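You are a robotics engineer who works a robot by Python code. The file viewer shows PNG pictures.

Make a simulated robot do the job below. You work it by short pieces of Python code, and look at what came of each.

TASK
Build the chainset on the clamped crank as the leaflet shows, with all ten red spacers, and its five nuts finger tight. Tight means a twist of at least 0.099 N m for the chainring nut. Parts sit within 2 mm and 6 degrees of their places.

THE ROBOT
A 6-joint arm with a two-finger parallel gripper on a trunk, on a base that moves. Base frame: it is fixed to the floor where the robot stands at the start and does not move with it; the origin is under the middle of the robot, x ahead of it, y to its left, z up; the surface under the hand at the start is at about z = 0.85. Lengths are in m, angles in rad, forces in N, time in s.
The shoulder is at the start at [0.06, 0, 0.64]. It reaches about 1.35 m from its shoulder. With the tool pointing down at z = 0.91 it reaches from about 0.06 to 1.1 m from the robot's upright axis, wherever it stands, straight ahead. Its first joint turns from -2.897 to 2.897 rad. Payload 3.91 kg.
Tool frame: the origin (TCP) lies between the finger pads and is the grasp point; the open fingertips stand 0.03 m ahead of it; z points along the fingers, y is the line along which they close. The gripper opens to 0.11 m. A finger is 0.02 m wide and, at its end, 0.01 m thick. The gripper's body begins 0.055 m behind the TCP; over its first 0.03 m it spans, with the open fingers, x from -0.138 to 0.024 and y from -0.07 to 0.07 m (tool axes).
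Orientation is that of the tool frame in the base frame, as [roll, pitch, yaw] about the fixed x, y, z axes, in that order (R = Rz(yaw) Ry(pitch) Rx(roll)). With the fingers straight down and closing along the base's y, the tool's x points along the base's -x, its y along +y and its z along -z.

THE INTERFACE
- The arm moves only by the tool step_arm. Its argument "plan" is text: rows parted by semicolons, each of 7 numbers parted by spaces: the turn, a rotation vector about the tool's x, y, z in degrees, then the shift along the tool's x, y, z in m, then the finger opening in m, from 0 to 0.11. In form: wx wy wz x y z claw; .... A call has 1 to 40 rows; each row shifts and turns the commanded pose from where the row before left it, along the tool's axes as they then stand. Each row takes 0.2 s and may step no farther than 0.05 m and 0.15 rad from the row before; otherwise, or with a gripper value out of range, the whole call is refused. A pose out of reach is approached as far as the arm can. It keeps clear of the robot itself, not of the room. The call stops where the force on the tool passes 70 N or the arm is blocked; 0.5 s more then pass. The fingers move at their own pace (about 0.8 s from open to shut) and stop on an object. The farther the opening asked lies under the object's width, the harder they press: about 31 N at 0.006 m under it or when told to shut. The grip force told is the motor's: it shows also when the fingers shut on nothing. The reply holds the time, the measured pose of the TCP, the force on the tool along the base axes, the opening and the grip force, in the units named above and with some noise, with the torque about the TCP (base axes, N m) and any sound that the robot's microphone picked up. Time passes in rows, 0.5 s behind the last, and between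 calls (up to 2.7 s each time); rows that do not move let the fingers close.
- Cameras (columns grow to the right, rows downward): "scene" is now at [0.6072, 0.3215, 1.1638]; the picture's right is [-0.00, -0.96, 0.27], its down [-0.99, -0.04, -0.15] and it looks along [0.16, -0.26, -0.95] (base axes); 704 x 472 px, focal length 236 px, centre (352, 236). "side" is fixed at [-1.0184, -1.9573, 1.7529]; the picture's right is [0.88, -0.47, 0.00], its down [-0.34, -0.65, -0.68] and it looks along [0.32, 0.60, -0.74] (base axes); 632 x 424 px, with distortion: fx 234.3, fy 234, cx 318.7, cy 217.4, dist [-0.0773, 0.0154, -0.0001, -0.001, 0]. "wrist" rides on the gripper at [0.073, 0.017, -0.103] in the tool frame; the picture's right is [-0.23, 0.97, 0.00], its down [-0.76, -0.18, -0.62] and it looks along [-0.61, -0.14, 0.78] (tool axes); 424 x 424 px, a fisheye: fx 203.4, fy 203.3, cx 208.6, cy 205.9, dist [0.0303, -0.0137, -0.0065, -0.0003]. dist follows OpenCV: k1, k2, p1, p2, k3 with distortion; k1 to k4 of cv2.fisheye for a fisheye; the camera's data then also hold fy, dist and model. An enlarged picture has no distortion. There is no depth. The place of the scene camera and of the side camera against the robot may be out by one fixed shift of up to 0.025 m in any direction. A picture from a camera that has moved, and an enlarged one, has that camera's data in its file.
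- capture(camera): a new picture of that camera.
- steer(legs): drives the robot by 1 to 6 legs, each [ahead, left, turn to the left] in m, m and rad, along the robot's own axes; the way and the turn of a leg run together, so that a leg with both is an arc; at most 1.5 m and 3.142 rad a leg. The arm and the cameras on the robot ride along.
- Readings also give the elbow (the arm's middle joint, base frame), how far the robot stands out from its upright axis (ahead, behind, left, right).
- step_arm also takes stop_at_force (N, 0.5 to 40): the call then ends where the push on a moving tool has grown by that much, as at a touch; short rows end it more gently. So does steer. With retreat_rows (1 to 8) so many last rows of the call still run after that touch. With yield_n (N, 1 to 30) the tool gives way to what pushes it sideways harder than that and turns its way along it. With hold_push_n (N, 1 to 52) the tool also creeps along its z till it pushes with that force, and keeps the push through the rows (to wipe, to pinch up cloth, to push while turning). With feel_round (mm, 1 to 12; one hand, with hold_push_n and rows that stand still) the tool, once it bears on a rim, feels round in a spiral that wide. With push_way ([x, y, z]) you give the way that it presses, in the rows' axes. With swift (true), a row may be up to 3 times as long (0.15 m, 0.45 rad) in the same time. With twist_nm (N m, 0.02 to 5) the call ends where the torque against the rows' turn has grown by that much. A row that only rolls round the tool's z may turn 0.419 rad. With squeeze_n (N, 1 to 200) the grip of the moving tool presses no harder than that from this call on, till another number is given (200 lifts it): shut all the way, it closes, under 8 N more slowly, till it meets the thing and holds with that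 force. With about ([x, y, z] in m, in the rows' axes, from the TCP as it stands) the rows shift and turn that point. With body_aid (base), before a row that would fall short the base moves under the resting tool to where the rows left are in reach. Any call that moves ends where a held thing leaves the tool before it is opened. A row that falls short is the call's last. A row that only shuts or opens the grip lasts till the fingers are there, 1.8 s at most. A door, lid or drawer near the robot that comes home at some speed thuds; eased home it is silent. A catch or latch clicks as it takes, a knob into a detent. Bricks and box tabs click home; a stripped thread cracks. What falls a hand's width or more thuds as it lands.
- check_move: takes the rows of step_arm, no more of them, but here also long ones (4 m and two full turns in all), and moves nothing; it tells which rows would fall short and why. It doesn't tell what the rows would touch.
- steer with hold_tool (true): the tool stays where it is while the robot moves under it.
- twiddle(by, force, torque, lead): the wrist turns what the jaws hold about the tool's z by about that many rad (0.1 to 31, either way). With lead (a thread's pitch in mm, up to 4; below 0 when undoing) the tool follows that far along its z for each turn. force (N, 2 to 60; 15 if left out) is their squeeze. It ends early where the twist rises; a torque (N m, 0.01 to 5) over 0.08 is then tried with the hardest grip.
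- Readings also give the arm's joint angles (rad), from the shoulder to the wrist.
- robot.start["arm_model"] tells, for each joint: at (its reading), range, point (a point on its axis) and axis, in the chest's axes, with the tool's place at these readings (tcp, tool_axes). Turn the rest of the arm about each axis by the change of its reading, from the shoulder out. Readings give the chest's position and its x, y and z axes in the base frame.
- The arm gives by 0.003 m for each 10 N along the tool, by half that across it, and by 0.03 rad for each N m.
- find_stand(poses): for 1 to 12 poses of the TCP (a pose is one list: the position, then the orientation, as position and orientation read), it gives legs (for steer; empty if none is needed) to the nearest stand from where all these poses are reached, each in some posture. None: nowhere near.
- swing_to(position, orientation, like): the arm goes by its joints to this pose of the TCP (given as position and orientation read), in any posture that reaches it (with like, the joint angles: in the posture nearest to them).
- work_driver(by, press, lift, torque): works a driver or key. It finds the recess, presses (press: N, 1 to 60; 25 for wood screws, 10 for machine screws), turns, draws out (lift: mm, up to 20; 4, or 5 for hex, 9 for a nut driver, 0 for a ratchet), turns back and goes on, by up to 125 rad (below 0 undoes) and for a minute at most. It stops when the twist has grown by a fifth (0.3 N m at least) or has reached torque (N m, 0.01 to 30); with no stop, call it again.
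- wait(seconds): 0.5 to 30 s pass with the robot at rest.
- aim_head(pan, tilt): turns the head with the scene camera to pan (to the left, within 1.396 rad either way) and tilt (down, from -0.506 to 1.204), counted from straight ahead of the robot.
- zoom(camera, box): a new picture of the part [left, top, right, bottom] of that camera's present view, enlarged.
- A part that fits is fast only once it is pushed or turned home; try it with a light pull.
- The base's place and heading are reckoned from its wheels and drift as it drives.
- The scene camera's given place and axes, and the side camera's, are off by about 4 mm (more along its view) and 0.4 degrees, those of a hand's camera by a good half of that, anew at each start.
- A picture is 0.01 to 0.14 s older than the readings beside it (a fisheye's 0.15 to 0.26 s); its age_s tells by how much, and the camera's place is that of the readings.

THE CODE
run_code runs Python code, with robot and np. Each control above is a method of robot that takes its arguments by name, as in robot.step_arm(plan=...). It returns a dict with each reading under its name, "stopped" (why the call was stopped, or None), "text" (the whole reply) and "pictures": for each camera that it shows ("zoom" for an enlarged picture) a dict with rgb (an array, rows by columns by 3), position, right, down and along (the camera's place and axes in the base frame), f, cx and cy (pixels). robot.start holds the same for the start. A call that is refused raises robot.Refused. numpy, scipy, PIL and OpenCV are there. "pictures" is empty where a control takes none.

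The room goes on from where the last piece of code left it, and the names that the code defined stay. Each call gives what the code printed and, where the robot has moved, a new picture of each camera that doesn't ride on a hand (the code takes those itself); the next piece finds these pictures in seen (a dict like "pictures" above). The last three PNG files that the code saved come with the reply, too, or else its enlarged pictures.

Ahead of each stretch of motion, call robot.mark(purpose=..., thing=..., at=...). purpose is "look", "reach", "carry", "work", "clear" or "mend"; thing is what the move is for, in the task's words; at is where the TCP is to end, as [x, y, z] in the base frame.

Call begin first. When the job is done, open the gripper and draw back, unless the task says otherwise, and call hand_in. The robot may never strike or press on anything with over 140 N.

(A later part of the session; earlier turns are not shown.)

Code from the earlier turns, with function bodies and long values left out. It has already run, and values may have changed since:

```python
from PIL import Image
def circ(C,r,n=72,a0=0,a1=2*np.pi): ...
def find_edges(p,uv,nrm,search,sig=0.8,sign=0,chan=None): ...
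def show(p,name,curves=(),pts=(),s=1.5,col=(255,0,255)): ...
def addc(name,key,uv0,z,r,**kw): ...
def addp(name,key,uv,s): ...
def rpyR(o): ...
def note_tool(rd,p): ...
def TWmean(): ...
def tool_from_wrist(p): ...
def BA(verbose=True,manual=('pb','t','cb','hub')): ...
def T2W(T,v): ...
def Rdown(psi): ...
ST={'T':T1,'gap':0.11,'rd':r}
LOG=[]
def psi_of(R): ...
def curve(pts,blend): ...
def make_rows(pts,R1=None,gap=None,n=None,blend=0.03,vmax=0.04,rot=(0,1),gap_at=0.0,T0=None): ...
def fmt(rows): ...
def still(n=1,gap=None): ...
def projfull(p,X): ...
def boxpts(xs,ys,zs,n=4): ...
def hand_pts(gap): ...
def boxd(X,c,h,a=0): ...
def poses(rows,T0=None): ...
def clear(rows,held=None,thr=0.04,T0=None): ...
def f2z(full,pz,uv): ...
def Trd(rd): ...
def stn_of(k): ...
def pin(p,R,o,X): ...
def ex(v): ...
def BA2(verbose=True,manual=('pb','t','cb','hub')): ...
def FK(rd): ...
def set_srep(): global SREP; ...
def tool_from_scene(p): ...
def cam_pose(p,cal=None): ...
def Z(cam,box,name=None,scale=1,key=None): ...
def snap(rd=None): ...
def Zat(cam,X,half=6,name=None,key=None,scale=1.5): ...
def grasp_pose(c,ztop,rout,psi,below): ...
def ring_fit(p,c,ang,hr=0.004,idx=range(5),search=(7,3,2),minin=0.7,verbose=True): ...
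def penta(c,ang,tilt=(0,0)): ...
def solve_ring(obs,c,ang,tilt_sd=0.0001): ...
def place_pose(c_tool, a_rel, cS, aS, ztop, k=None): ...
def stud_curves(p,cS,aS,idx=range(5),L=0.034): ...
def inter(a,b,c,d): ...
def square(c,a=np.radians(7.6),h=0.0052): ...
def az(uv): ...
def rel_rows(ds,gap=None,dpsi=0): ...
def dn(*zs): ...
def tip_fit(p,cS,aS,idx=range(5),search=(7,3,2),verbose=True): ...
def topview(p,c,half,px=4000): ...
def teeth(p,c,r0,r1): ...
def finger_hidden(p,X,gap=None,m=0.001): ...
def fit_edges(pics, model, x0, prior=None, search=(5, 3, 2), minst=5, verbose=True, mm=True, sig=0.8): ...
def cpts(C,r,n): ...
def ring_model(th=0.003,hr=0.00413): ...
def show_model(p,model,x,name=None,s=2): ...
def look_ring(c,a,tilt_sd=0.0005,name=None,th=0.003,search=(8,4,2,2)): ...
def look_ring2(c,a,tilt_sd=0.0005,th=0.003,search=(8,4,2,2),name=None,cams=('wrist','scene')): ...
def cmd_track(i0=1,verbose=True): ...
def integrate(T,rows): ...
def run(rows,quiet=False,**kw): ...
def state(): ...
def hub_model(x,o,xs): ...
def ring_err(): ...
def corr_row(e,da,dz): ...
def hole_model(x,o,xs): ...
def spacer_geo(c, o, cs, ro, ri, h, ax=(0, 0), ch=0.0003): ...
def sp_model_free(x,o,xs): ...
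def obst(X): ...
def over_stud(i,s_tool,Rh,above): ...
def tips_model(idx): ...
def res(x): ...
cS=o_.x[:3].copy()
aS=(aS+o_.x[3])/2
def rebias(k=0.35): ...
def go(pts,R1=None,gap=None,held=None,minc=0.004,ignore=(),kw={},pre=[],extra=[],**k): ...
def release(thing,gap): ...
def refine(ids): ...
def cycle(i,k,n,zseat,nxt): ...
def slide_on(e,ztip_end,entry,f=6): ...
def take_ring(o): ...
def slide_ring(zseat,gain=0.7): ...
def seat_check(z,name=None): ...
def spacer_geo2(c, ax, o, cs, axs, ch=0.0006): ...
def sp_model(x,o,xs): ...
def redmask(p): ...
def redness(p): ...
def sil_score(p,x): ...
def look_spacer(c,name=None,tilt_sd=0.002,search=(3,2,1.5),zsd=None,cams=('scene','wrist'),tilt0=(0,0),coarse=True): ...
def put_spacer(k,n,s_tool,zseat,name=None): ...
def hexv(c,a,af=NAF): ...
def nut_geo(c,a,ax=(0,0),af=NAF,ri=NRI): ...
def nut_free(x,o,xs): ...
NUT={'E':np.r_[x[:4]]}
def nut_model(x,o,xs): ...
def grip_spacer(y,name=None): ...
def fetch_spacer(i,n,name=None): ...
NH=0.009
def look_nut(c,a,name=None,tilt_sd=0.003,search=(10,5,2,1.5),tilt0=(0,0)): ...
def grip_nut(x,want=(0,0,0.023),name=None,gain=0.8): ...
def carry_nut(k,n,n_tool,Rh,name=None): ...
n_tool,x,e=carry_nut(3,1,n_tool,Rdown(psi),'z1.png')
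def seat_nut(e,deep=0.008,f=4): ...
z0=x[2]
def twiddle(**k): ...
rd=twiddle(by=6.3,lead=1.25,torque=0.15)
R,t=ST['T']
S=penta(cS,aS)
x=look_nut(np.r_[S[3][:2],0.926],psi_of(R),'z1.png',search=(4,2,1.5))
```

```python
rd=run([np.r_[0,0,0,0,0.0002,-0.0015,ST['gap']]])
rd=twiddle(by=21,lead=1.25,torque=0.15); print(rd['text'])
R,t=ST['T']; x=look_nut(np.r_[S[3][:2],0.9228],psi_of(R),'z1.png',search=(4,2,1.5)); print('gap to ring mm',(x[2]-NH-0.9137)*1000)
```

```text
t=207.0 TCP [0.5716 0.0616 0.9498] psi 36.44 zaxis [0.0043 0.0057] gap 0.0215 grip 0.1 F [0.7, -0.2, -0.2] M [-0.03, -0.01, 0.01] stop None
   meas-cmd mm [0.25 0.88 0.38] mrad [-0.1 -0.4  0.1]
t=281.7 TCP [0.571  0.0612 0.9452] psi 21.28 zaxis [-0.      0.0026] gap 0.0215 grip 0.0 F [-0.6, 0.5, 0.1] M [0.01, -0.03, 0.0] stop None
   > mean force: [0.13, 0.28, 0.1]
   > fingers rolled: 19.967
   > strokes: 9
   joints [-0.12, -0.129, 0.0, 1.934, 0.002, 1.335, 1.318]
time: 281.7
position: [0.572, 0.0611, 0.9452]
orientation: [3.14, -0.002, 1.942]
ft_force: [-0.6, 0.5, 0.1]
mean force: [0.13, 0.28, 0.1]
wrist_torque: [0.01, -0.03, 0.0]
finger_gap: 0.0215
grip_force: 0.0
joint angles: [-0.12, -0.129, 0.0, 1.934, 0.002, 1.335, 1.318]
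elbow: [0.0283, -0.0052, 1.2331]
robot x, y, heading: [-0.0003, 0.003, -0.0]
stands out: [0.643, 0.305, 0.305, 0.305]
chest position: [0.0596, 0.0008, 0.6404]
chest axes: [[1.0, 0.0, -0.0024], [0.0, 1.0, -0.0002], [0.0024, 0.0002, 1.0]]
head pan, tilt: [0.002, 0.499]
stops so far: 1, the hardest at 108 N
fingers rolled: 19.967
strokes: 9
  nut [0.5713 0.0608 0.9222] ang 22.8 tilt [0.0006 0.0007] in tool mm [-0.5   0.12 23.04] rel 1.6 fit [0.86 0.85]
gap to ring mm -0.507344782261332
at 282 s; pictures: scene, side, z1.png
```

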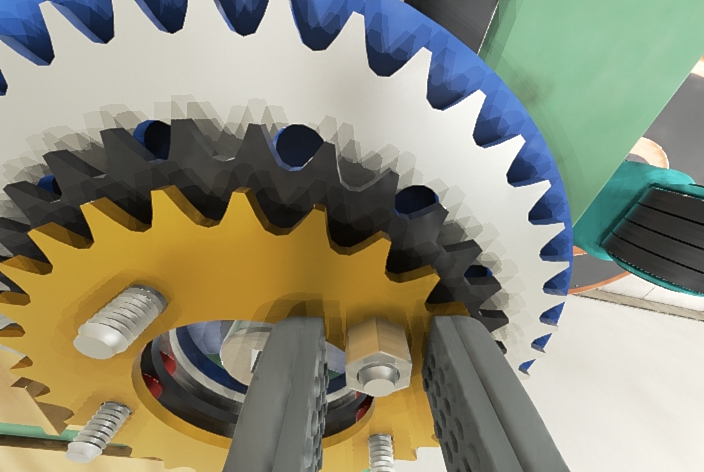

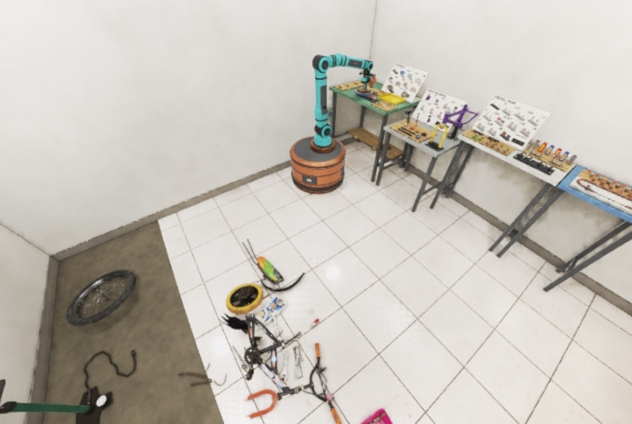

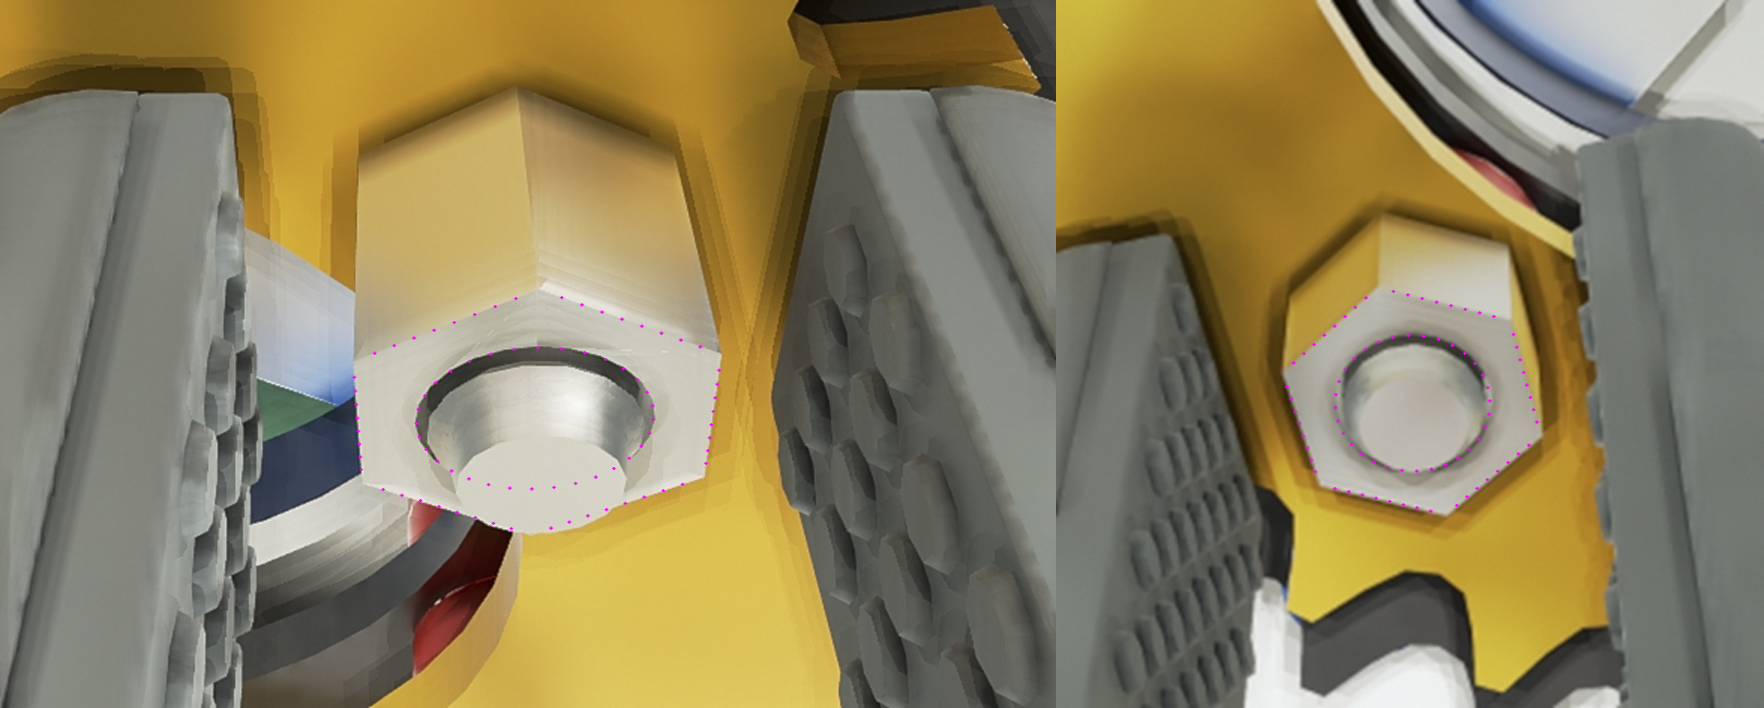

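```python
print({k:v for k,v in rd.items() if k not in('text','pictures')}.keys())
a0=x[3]
rd=twiddle(by=2.1,lead=1.25,torque=0.15); print(rd['text'])
R,t=ST['T']; x=look_nut(np.r_[S[3][:2],0.9222],psi_of(R),'z1.png',search=(10,4,2,1.5)); print('gap to ring mm',(x[2]-NH-0.9137)*1000)
```

```text
dict_keys(['stopped', 'time', 'position', 'orientation', 'ft_force', 'mean force', 'wrist_torque', 'finger_gap', 'grip_force', 'joint angles', 'elbow', 'robot x, y, heading', 'stands out', 'chest position', 'chest axes', 'head pan, tilt', 'stops so far', 'fingers rolled', 'strokes'])
t=304.1 TCP [0.5711 0.0614 0.945 ] psi -40.04 zaxis [0.0054 0.0018] gap 0.0217 grip 0.0 F [-0.5, -0.3, 0.9] M [0.0, 0.0, -0.01] stop None
   > mean force: [-0.25, -0.4, -0.22]
   > fingers rolled: 2.094
   > strokes: 4
   joints [-0.119, -0.131, 0.0, 1.936, 0.002, 1.33, 2.388]
time: 304.1
position: [0.5723, 0.0611, 0.9449]
orientation: [3.139, -0.001, 0.873]
ft_force: [-0.5, -0.3, 0.9]
mean force: [-0.25, -0.4, -0.22]
wrist_torque: [0.0, 0.0, -0.01]
finger_gap: 0.0217
grip_force: 0.0
joint angles: [-0.119, -0.131, 0.0, 1.936, 0.002, 1.33, 2.388]
elbow: [0.0283, -0.0052, 1.2331]
robot x, y, heading: [-0.0003, 0.003, -0.0]
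stands out: [0.657, 0.305, 0.305, 0.305]
chest position: [0.0596, 0.0008, 0.6404]
chest axes: [[1.0, 0.0, -0.0024], [0.0, 1.0, -0.0002], [0.0024, 0.0002, 1.0]]
head pan, tilt: [0.002, 0.499]
stops so far: 1, the hardest at 108 N
fingers rolled: 2.094
strokes: 4
  nut [0.5708 0.0611 0.922 ] ang 20.6 tilt [ 0.0009 -0.0008] in tool mm [-0.56 -0.03 22.93] rel 0.6 fit [0.78 0.91]
gap to ring mm -0.6767154750819682
at 304 s; pictures: scene, side, z1.png
```

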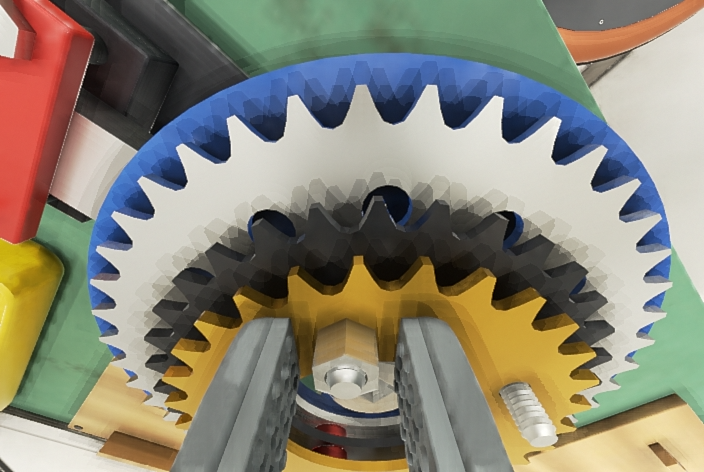

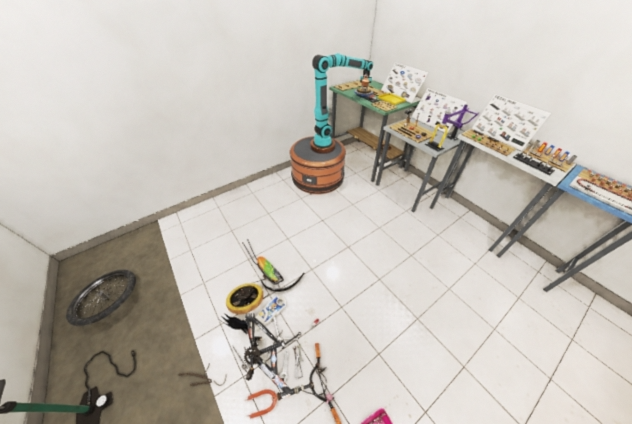

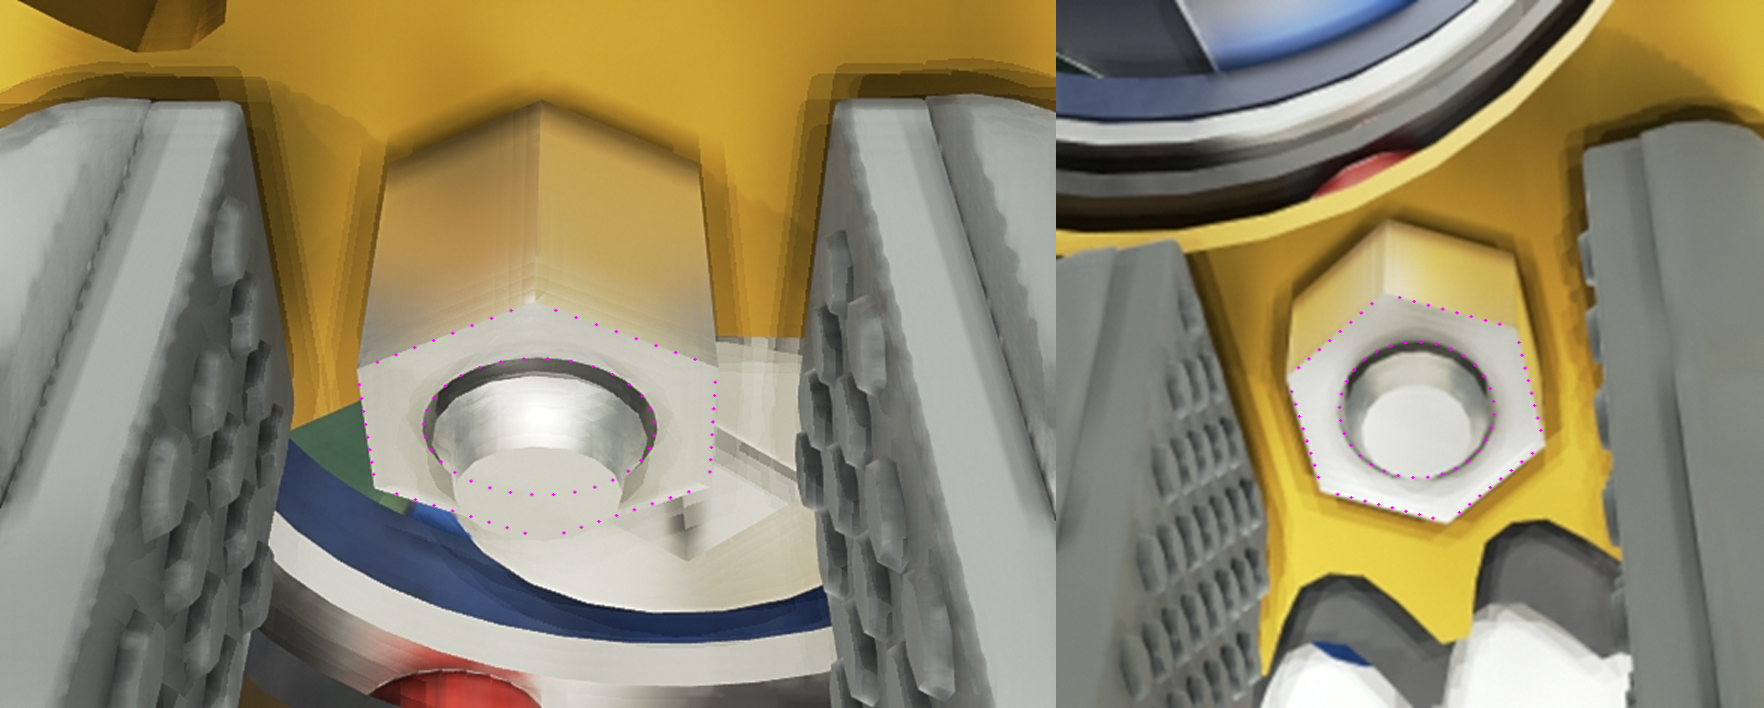

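```python
snap(); state()
print(ST['rd']['text'])
x0=look_nut(np.r_[penta(cS,aS)[3][:2],0.9221],np.radians(20.6),'n1.png')
for i,(T0,rows,T1,kw) in enumerate(LOG[-4:]): print(len(rows),kw)
```

```text
t=304.1 TCP [0.5711 0.0614 0.945 ] psi -40.04 zaxis [0.0054 0.0018] gap 0.0217 grip 0.0 F [-0.5, -0.3, 0.9] M [0.0, 0.0, -0.01] stop None
   > mean force: [-0.25, -0.4, -0.22]
   > fingers rolled: 2.094
   > strokes: 4
time: 304.1
position: [0.5723, 0.0611, 0.9449]
orientation: [3.139, -0.001, 0.873]
ft_force: [-0.5, -0.3, 0.9]
mean force: [-0.25, -0.4, -0.22]
wrist_torque: [0.0, 0.0, -0.01]
finger_gap: 0.0217
grip_force: 0.0
joint angles: [-0.119, -0.131, 0.0, 1.936, 0.002, 1.33, 2.388]
elbow: [0.0283, -0.0052, 1.2331]
robot x, y, heading: [-0.0003, 0.003, -0.0]
stands out: [0.657, 0.305, 0.305, 0.305]
chest position: [0.0596, 0.0008, 0.6404]
chest axes: [[1.0, 0.0, -0.0024], [0.0, 1.0, -0.0002], [0.0024, 0.0002, 1.0]]
head pan, tilt: [0.002, 0.499]
stops so far: 1, the hardest at 108 N
fingers rolled: 2.094
strokes: 4
  nut [0.5708 0.0611 0.922 ] ang 20.6 tilt [ 0.001  -0.0007] in tool mm [-0.56 -0.04 22.93] rel 0.7 fit [0.78 0.92]
13 {}
10 {'stop_at_force': 4}
1 {}
1 {}
at 304 s; pictures: n1.png
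```

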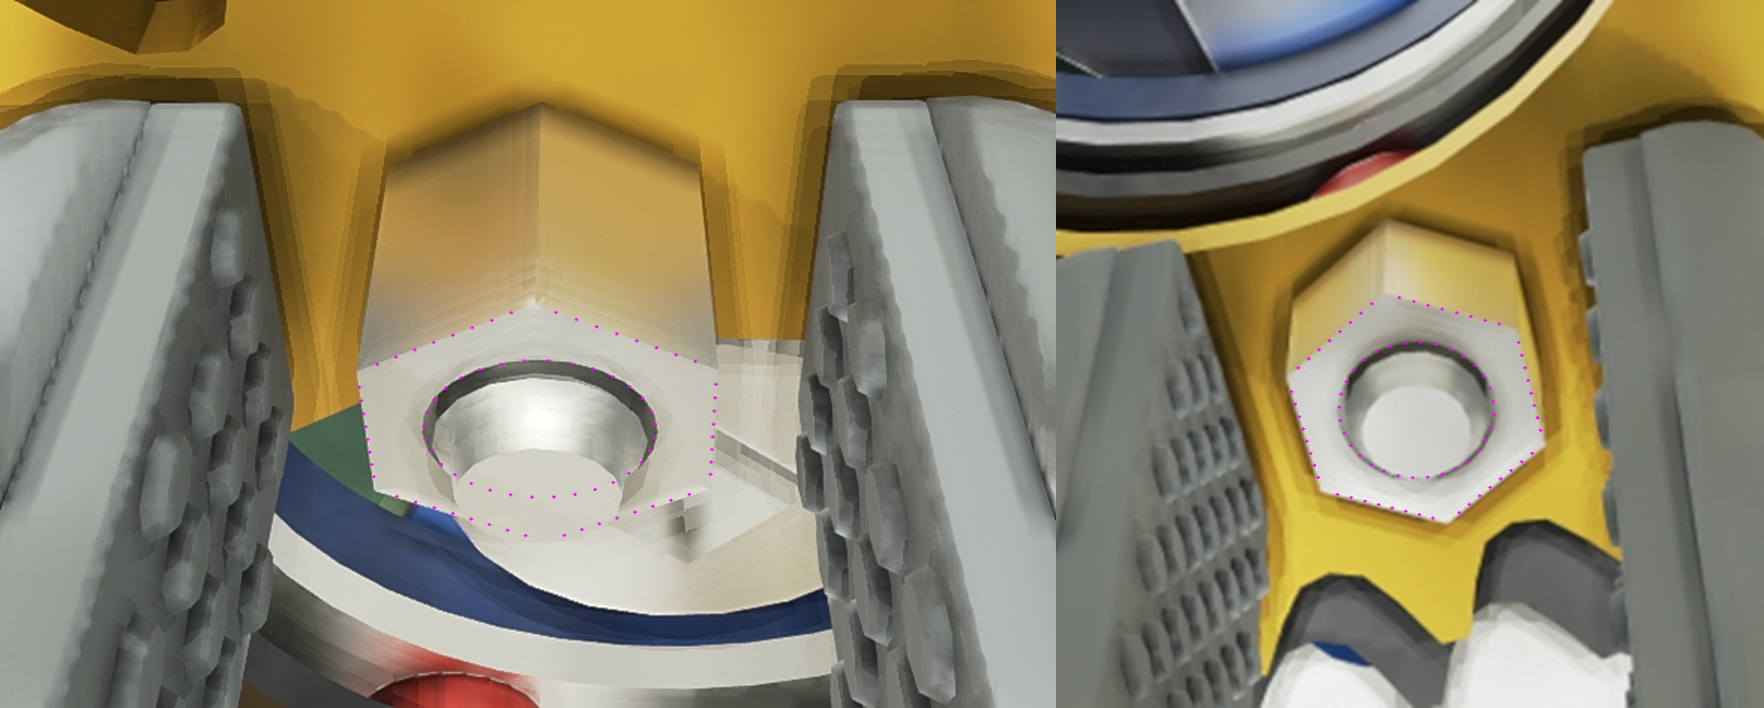

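```python
t=ST['T'][1]
robot.mark(purpose='work',thing='chainring nut 1 finger tight',at=[float(v) for v in t])
rd=run(still(1,0.0)+still(2,0.0),squeeze_n=200)
rows=[np.r_[0,0,1.5,0,0,0,0.0] for _ in range(18)]
rd=run(rows,twist_nm=0.14)
print(rd['joint angles'])
x1=look_nut(np.r_[x0[:3]],psi_of(ST['T'][0]),'n1.png')
```

```text
t=305.1 TCP [0.5709 0.0615 0.9449] psi -39.94 zaxis [0.0054 0.0015] gap 0.012 grip 30.9 F [2.1, -0.1, 1.2] M [-0.06, -0.04, 0.07] stop None
   > mean force: [1.53, 0.4, 0.38]
   meas-cmd mm [-0.17  0.05 -0.01] mrad [-0.4 -0.1  1.8]
t=306.2 TCP [0.571  0.0614 0.9449] psi -42.40 zaxis [0.003  0.0034] gap 0.012 grip 30.8 F [-1.4, 2.2, 0.2] M [0.02, 0.04, -0.05] stop stopped in row 3: the torque grew by the amount asked; the commanded pose is now the measured one
   > stopped in row 3: the torque grew by the amount asked; the commanded pose is now the measured one
   meas-cmd mm [0. 0. 0.] mrad [0. 0. 0.]
[-0.119, -0.129, 0.0, 1.934, 0.003, 1.333, 2.428]
  nut [0.5708 0.0611 0.922 ] ang 17.8 tilt [ 0.0005 -0.0007] in tool mm [-0.49 -0.01 22.93] rel 0.2 fit [0.77 0.81]
at 306 s; pictures: scene, side, n1.png
```

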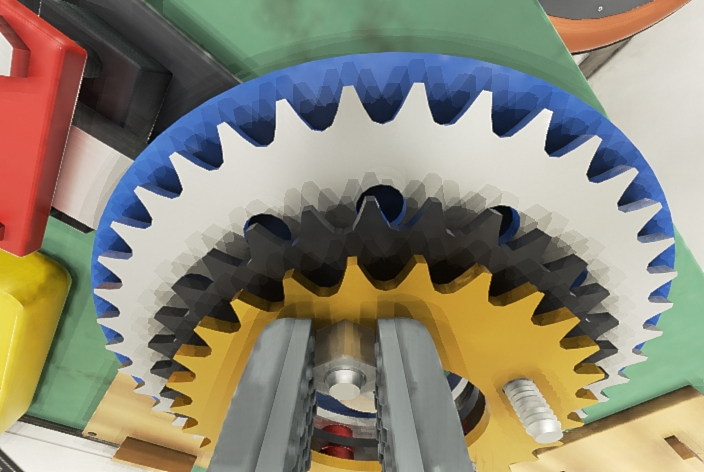

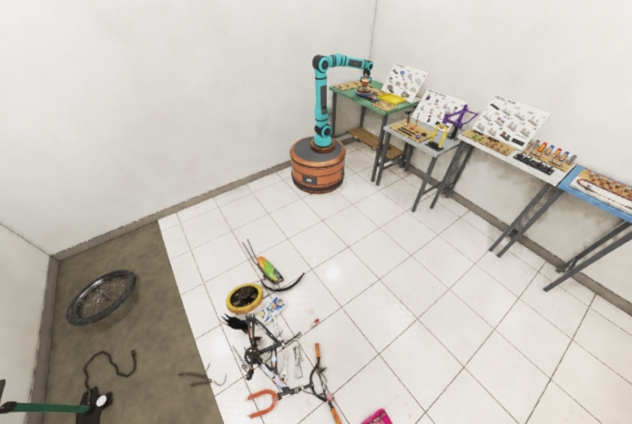

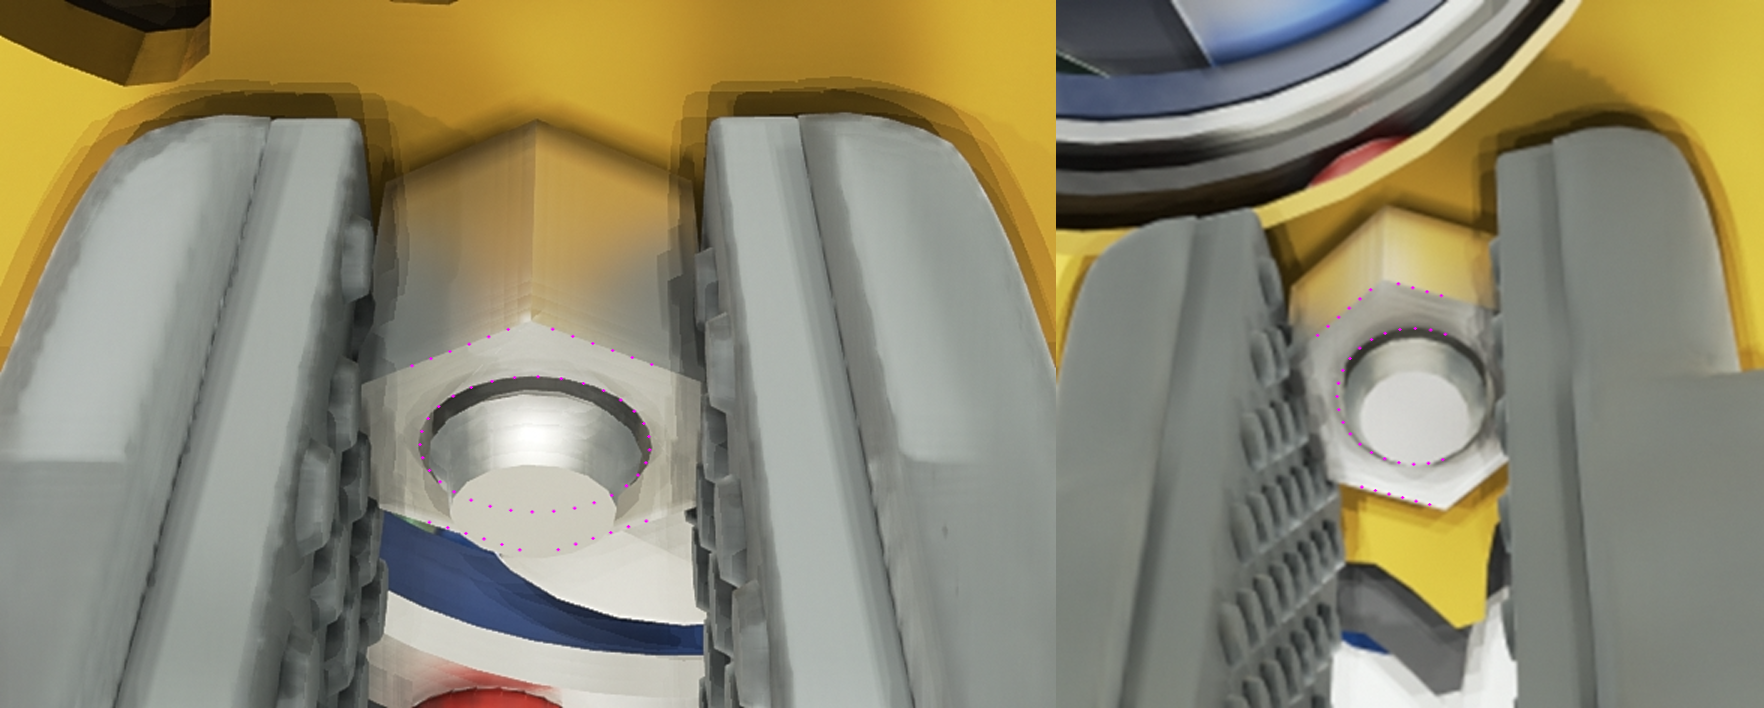

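```python
rd=run([np.r_[0,0,1.0,0,0,0,0.0] for _ in range(2)]+still(1,0.0))
x2=look_nut(np.r_[x0[:3]],psi_of(ST['T'][0]))
print(rd['joint angles'])
```

```text
t=307.0 TCP [0.5711 0.0613 0.9449] psi -43.73 zaxis [0.0006 0.0047] gap 0.012 grip 30.6 F [-1.2, 2.9, 0.3] M [0.0, 0.02, 0.24] stop None
   meas-cmd mm [ 0.03 -0.08 -0.04] mrad [ 1.3  2.4 11.7]
  nut [0.5707 0.0611 0.922 ] ang 16.4 tilt [ 0.0006 -0.0001] in tool mm [-0.48 -0.06 22.93] rel 0.1 fit [0.79 0.78]
[-0.117, -0.129, 0.0, 1.934, 0.005, 1.335, 2.45]
at 307 s; pictures: scene, side, 629_zoom.png, 630_zoom.png
```

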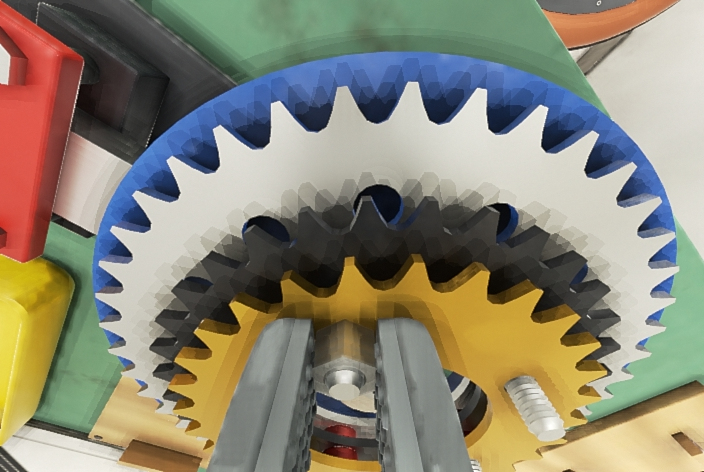

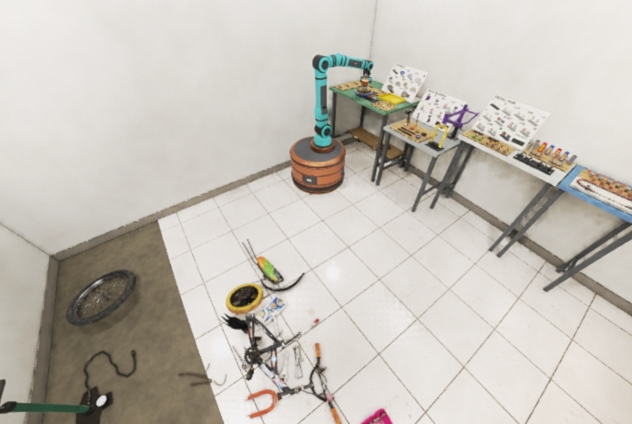

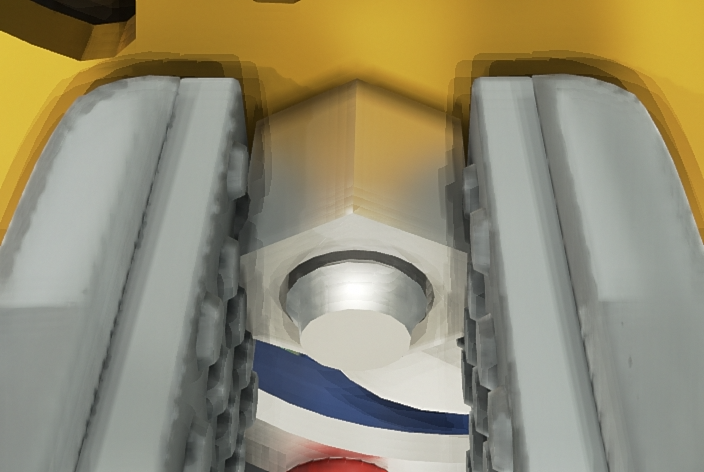

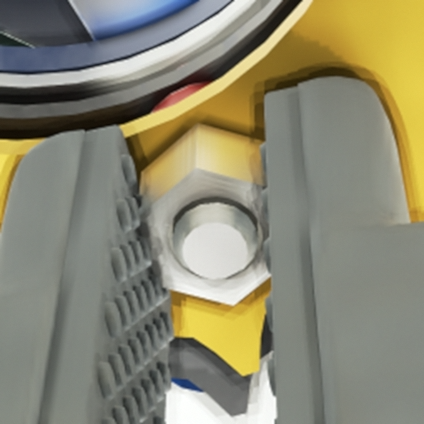

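```python
rd=release('chainring nut 1',0.021)
x3=look_nut(np.r_[x0[:3]],x2[3])
print(NUT)
```

```text
t=307.5 TCP [0.5712 0.0606 0.9448] psi -44.32 zaxis [ 0.0056 -0.001 ] gap 0.0211 grip 0.0 F [-0.7, -0.4, -0.2] M [0.01, 0.0, -0.02] stop None
   > mean force: [-0.49, 0.53, 0.2]
   meas-cmd mm [ 0.19 -0.73 -0.17] mrad [-4.5 -2.6  1.4]
  nut [0.5707 0.061  0.9221] ang 16.8 tilt [ 0.0008 -0.0005] in tool mm [-0.21 -0.77 22.68] rel 1.1 fit [0.82 0.91]
{'E': array([ 0.5827, -0.167 ,  0.8666, -1.0535]), 'B': array([ 0.6622, -0.173 ,  0.874 , -0.3933]), 'C': array([ 0.6669, -0.2085,  0.8741,  0.6557]), 'D': array([ 0.657 , -0.238 ,  0.8662, -0.3914]), 'A': array([ 0.6494, -0.1478,  0.8664,  1.015 ])}
at 308 s; pictures: scene, side, 635_zoom.png, 636_zoom.png
```

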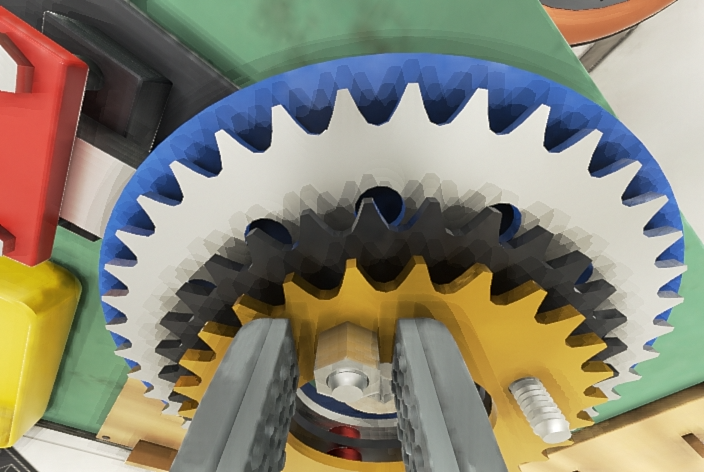

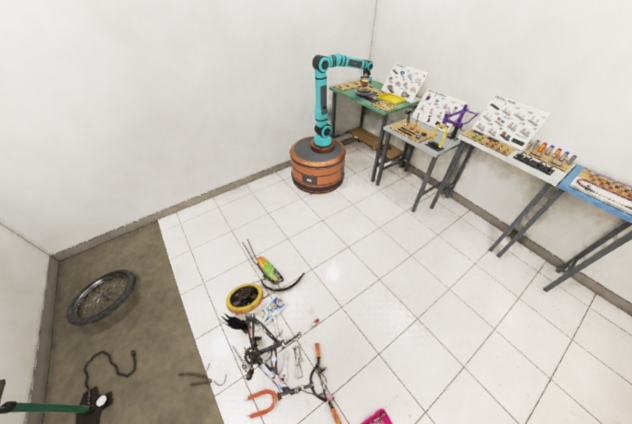

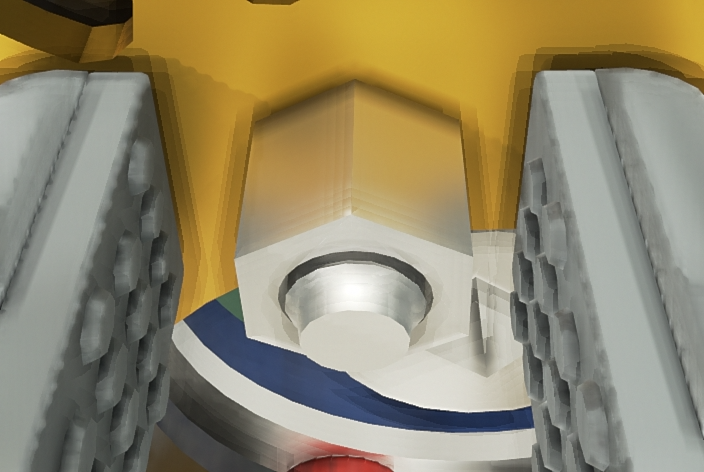

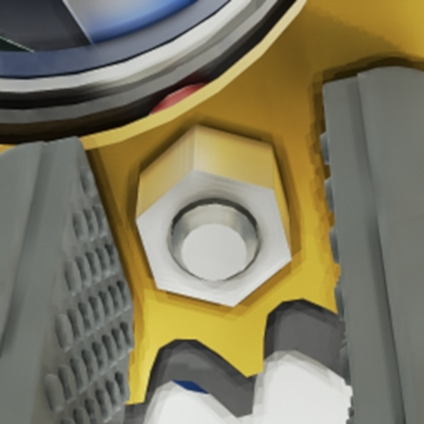

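```python
c=NUT['C']; g=np.r_[c[:2],c[2]+0.0243]; t0=ST['C'][1]
robot.mark(purpose='reach',thing='chainring nut 2',at=[float(v) for v in g])
rd=go([[t0[0],t0[1],0.976],[g[0],g[1],0.964],g],Rdown(np.radians(37.5)),gap=0.021,gap_at=0.3,blend=[0.017,0.04],rot=(0.2,0.75),extra=still(1,0.021))
x=look_nut(c[:3],c[3],'n.png')
```

```text
rows 27 clearance: {'fingers-studs': (-0.008, 0)}
t=313.7 TCP [ 0.6683 -0.2103  0.898 ] psi 37.66 zaxis [-0.0016  0.0012] gap 0.0211 grip 0.1 F [0.2, 0.2, 0.4] M [0.03, -0.01, 0.0] stop None
   meas-cmd mm [ 1.44 -1.75 -0.38] mrad [1.2 1.6 2.8]
  nut [ 0.6668 -0.2091  0.8745] ang 37.5 tilt [-0.0004  0.0004] in tool mm [ 1.85 -0.47 23.56] rel -0.2 fit [1.   0.98]
at 314 s; pictures: scene, side, n.png
```

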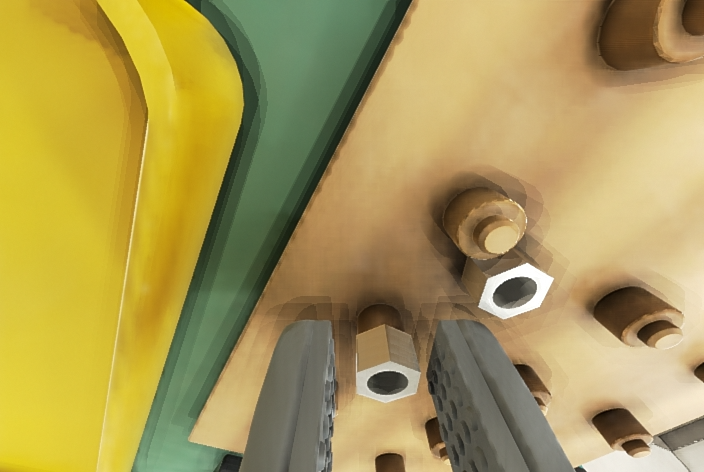

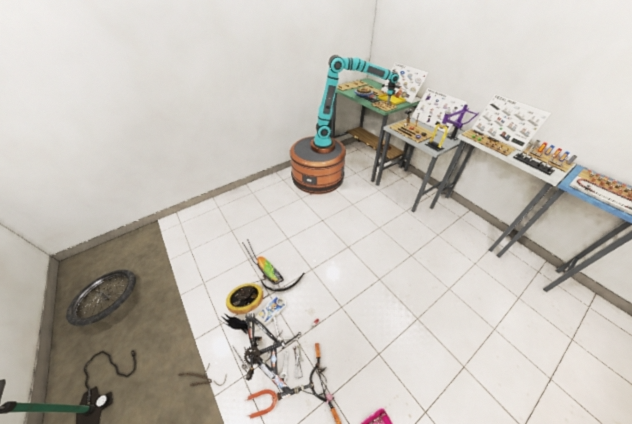

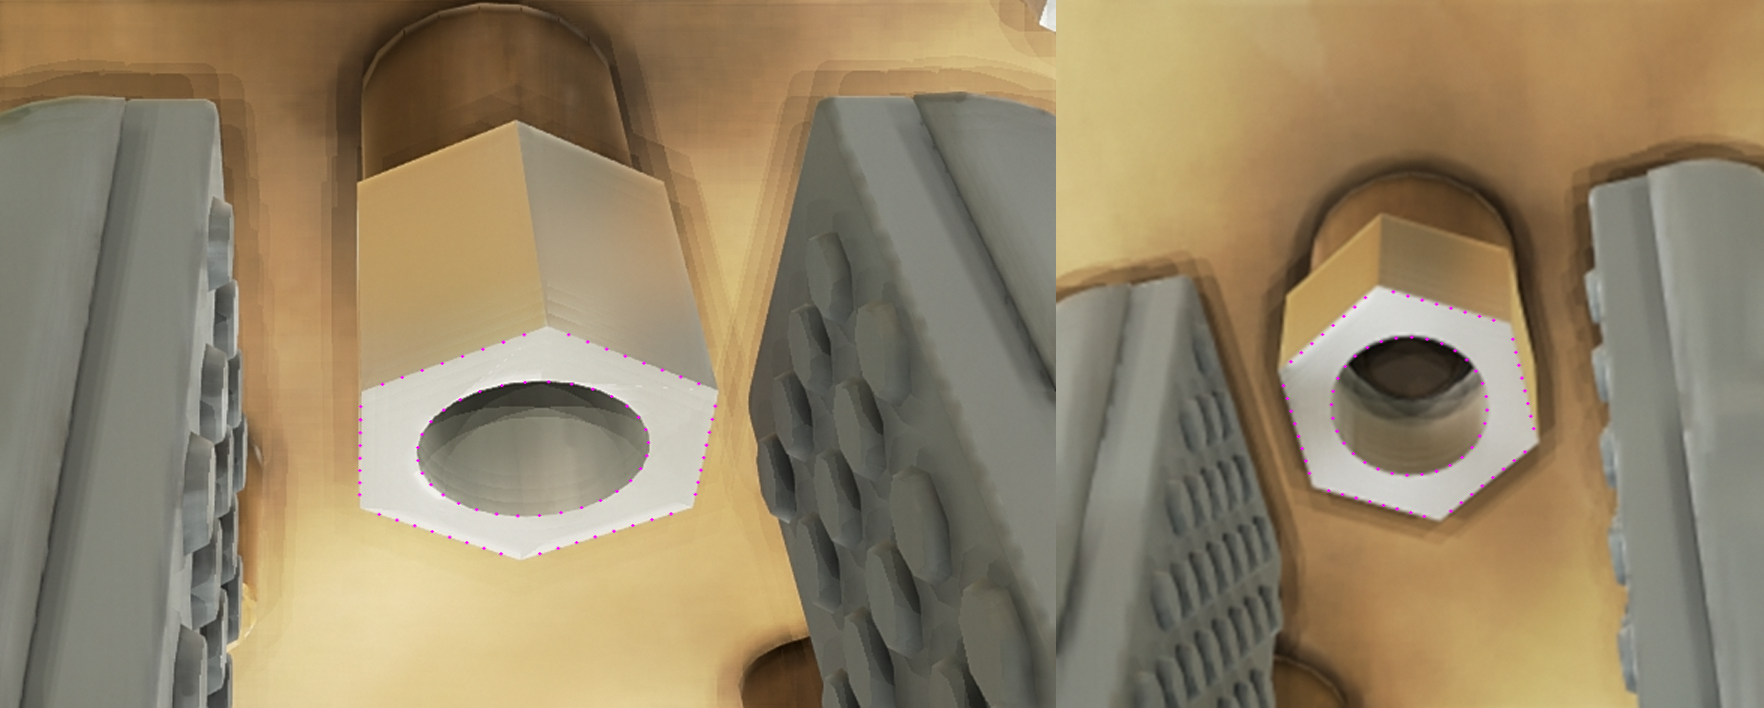

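```python
n_tool,x=grip_nut(x,want=(0,0,0.0237),name='n.png',gain=0.9)
print(n_tool)
```

```text
t=314.6 TCP [ 0.667  -0.2082  0.8982] psi 37.67 zaxis [-0.0026  0.0011] gap 0.0122 grip 31.0 F [0.4, -1.8, -0.7] M [-0.03, 0.02, -0.02] stop None
   > mean force: [0.11, -1.03, -0.36]
   meas-cmd mm [ 0.96 -0.1  -0.15] mrad [0.7 2.1 1.9]
  nut [ 0.667  -0.2082  0.875 ] ang 37.2 tilt [-0.001   0.0033] in tool mm [-0.08 -0.   23.22] rel -0.5 fit [1. 1.]
[-0.0001 -0.      0.0232]
at 315 s; pictures: scene, side, n.png
```

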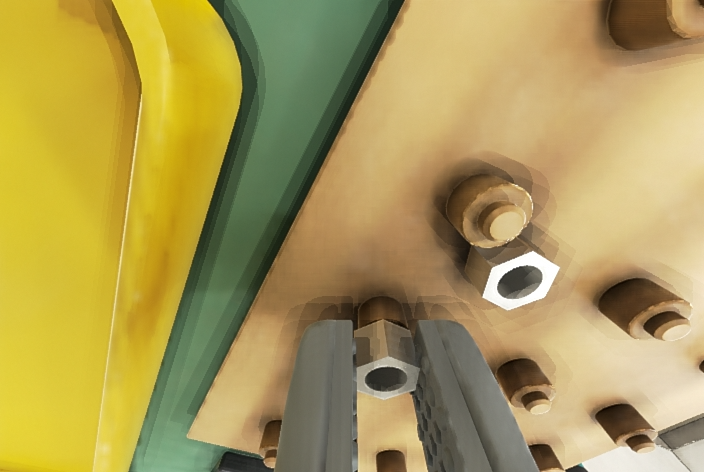

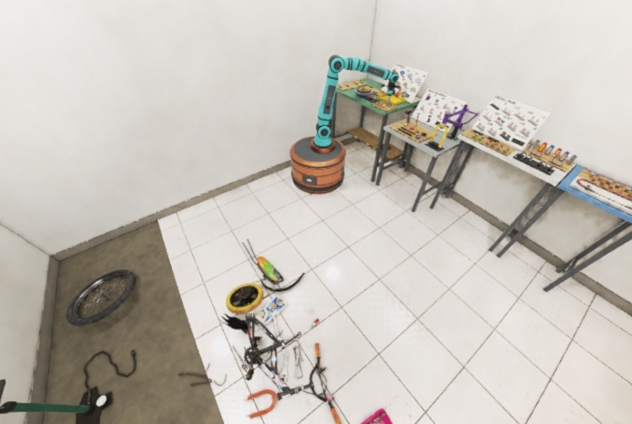

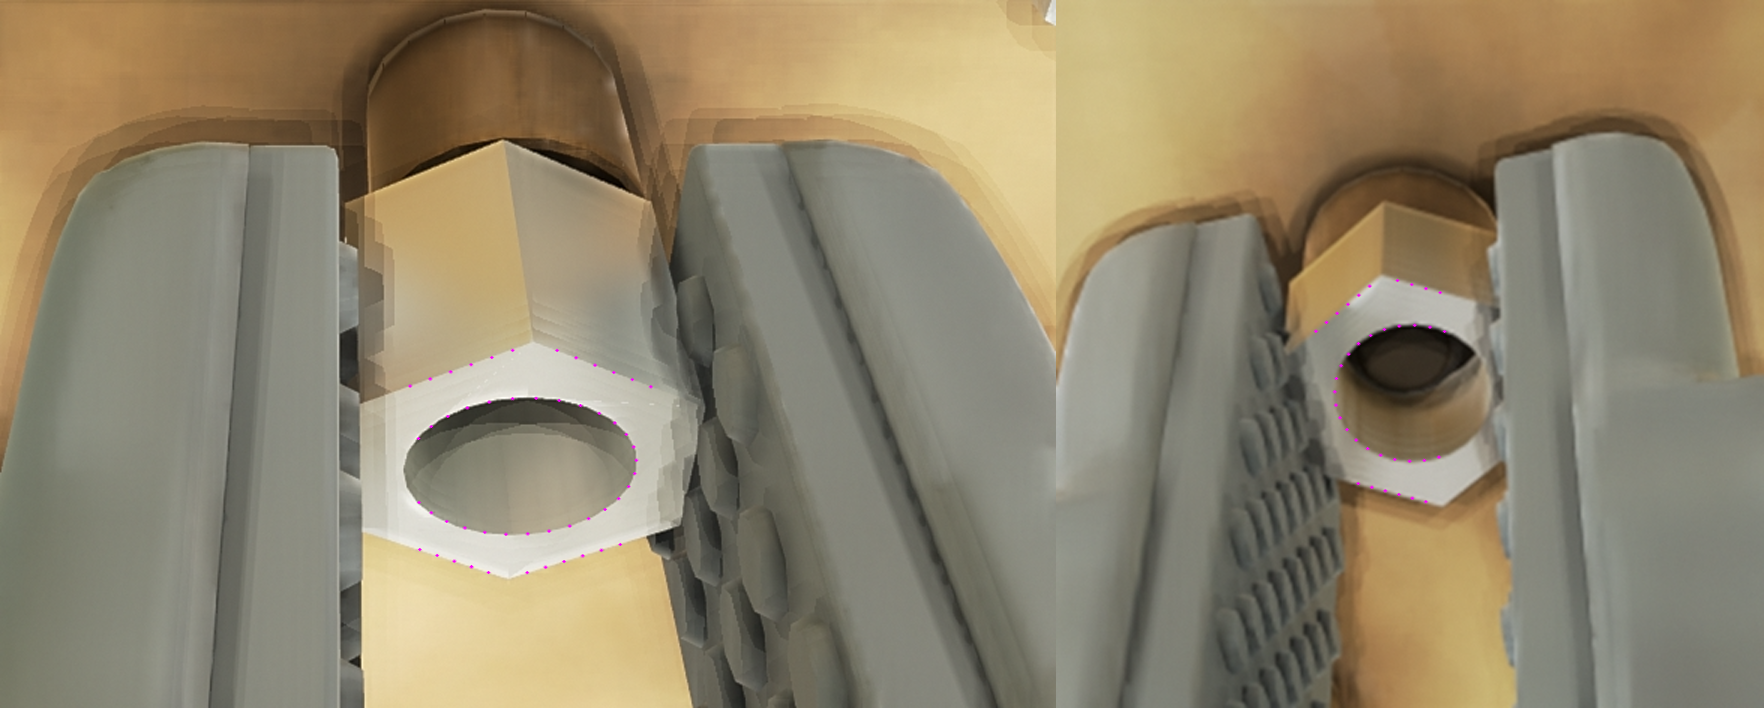

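```python
for T0,rows,T1,kw in LOG[-12:]:
    print(len(rows),kw,np.round(T1[1],4),'%.1f'%np.degrees(psi_of(T1[0])))
xD=look_nut(NUT['D'][:3],NUT['D'][3],'d.png')
```

```text
14 {} [ 0.6615 -0.1739  0.8963] 37.2
3 {} [ 0.662  -0.1722  0.897 ] 37.2
13 {} [0.5716 0.0628 0.9588] 37.2
10 {'stop_at_force': 4} [0.5708 0.0616 0.9496] 37.2
1 {} [0.5708 0.0616 0.9496] 37.2
1 {} [0.5716 0.0616 0.9498] 36.4
3 {'squeeze_n': 200} [0.5709 0.0615 0.9449] -39.9
18 {'twist_nm': 0.14} [0.571  0.0614 0.9449] -42.4
3 {} [0.5711 0.0613 0.9449] -43.7
1 {} [0.5712 0.0606 0.9448] -44.3
28 {} [ 0.6683 -0.2103  0.898 ] 37.7
3 {} [ 0.667  -0.2082  0.8982] 37.7
code82:13: RuntimeWarning: Mean of empty slice.
  sc.append(((st>5)&(np.linalg.norm(e-uv,axis=1)<0.3*pxmm))[vis].mean())
numpy/_core/_methods.py:144: RuntimeWarning: invalid value encountered in scalar divide
  ret = ret.dtype.type(ret / rcount)
  nut [ 0.657  -0.2387  0.8666] ang 37.6 tilt [0.0002 0.0003] in tool mm [-18.14 -26.55  31.63] rel -0.1 fit [ 1. nan]
at 315 s; pictures: d.png
```

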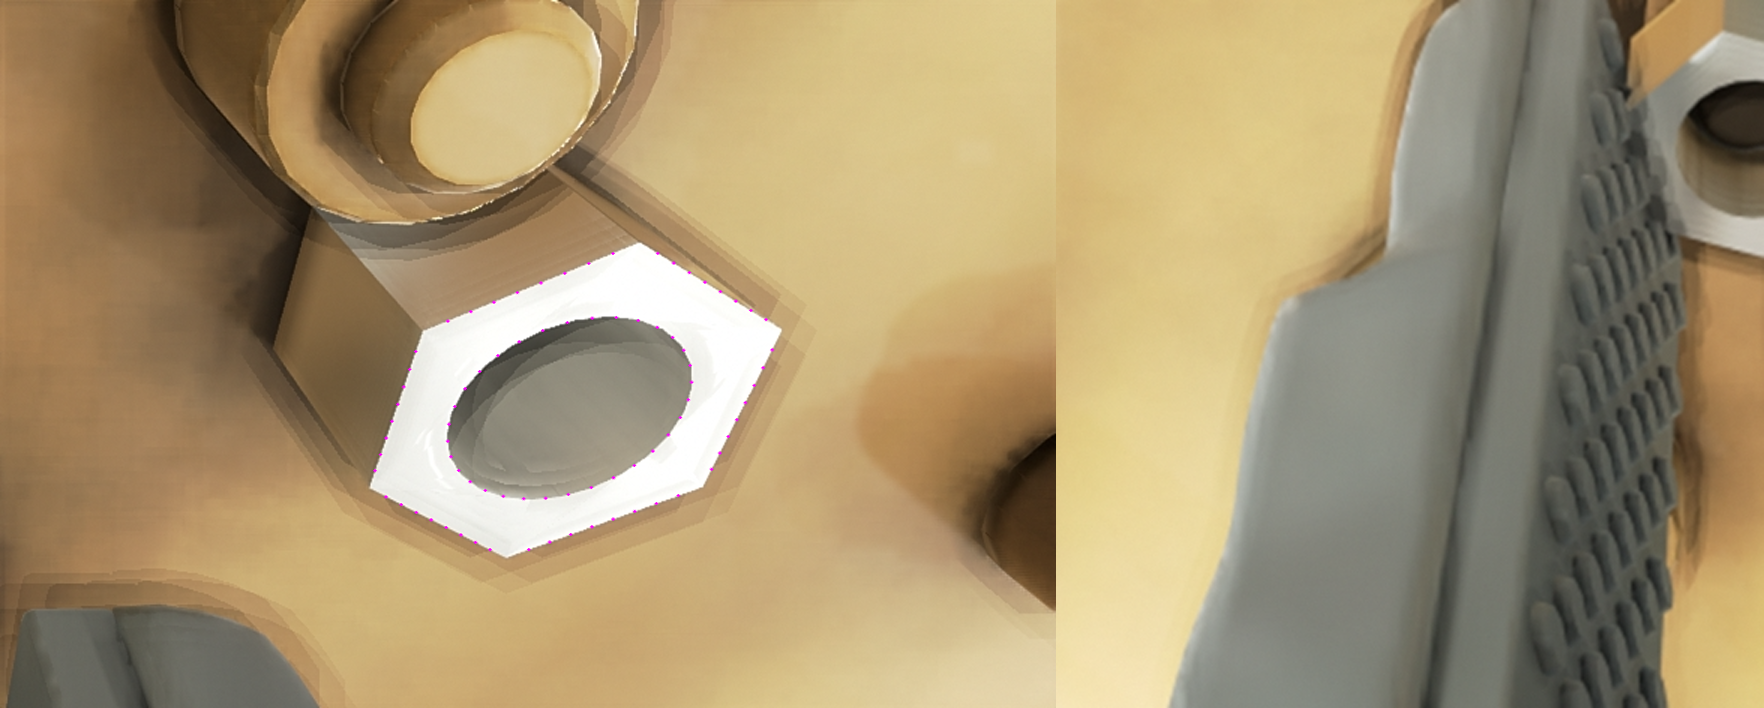

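```python
def peg_model(x,o,xs):
    th=np.linspace(0,2*np.pi,40,endpoint=False); u=np.stack([np.cos(th),np.sin(th),0*th],1); tg=np.stack([-np.sin(th),np.cos(th),0*th],1)
    return np.vstack([np.r_[x[:2],x[2]]+x[3]*u, np.r_[x[:2],x[4]]+x[5]*u]),np.vstack([tg,tg])
def look_peg(c,name=None,cams=('scene',)):
    x0=np.r_[c[0],c[1],0.8655,0.0062,0.8695,0.0026]
    pics=[Zat(cam,np.vstack([circ(np.r_[c[:2],0.871],0.010,8),circ(np.r_[c[:2],0.857],0.010,8)]),8) for cam in cams]
    x=fit_edges(pics,peg_model,x0,lambda x:(x[2:]-x0[2:])/np.array([0.00003,0.0005,0.001,0.0005]),(6,3,2,1.5))
    print('  peg',x)
    if name: Image.fromarray(np.hstack([show_model(p,peg_model,x,s=1.5 if p['cam']=='scene' else 1.67)[:708] for p in pics])).save(name)
    return x
pD=look_peg([0.6716,-0.2443],'d.png')
d=pD[:2]-xD[:2]; print(np.linalg.norm(d),np.degrees(np.arctan2(d[1],d[0])))
NUT['D']=xD[:4].copy()
```

```text
edges [('s', 74, 0.69)]
  peg [ 0.6716 -0.2447  0.8655  0.0061  0.8688  0.0027]
0.01584748572491854 -22.14353152005119
at 315 s; pictures: d.png
```

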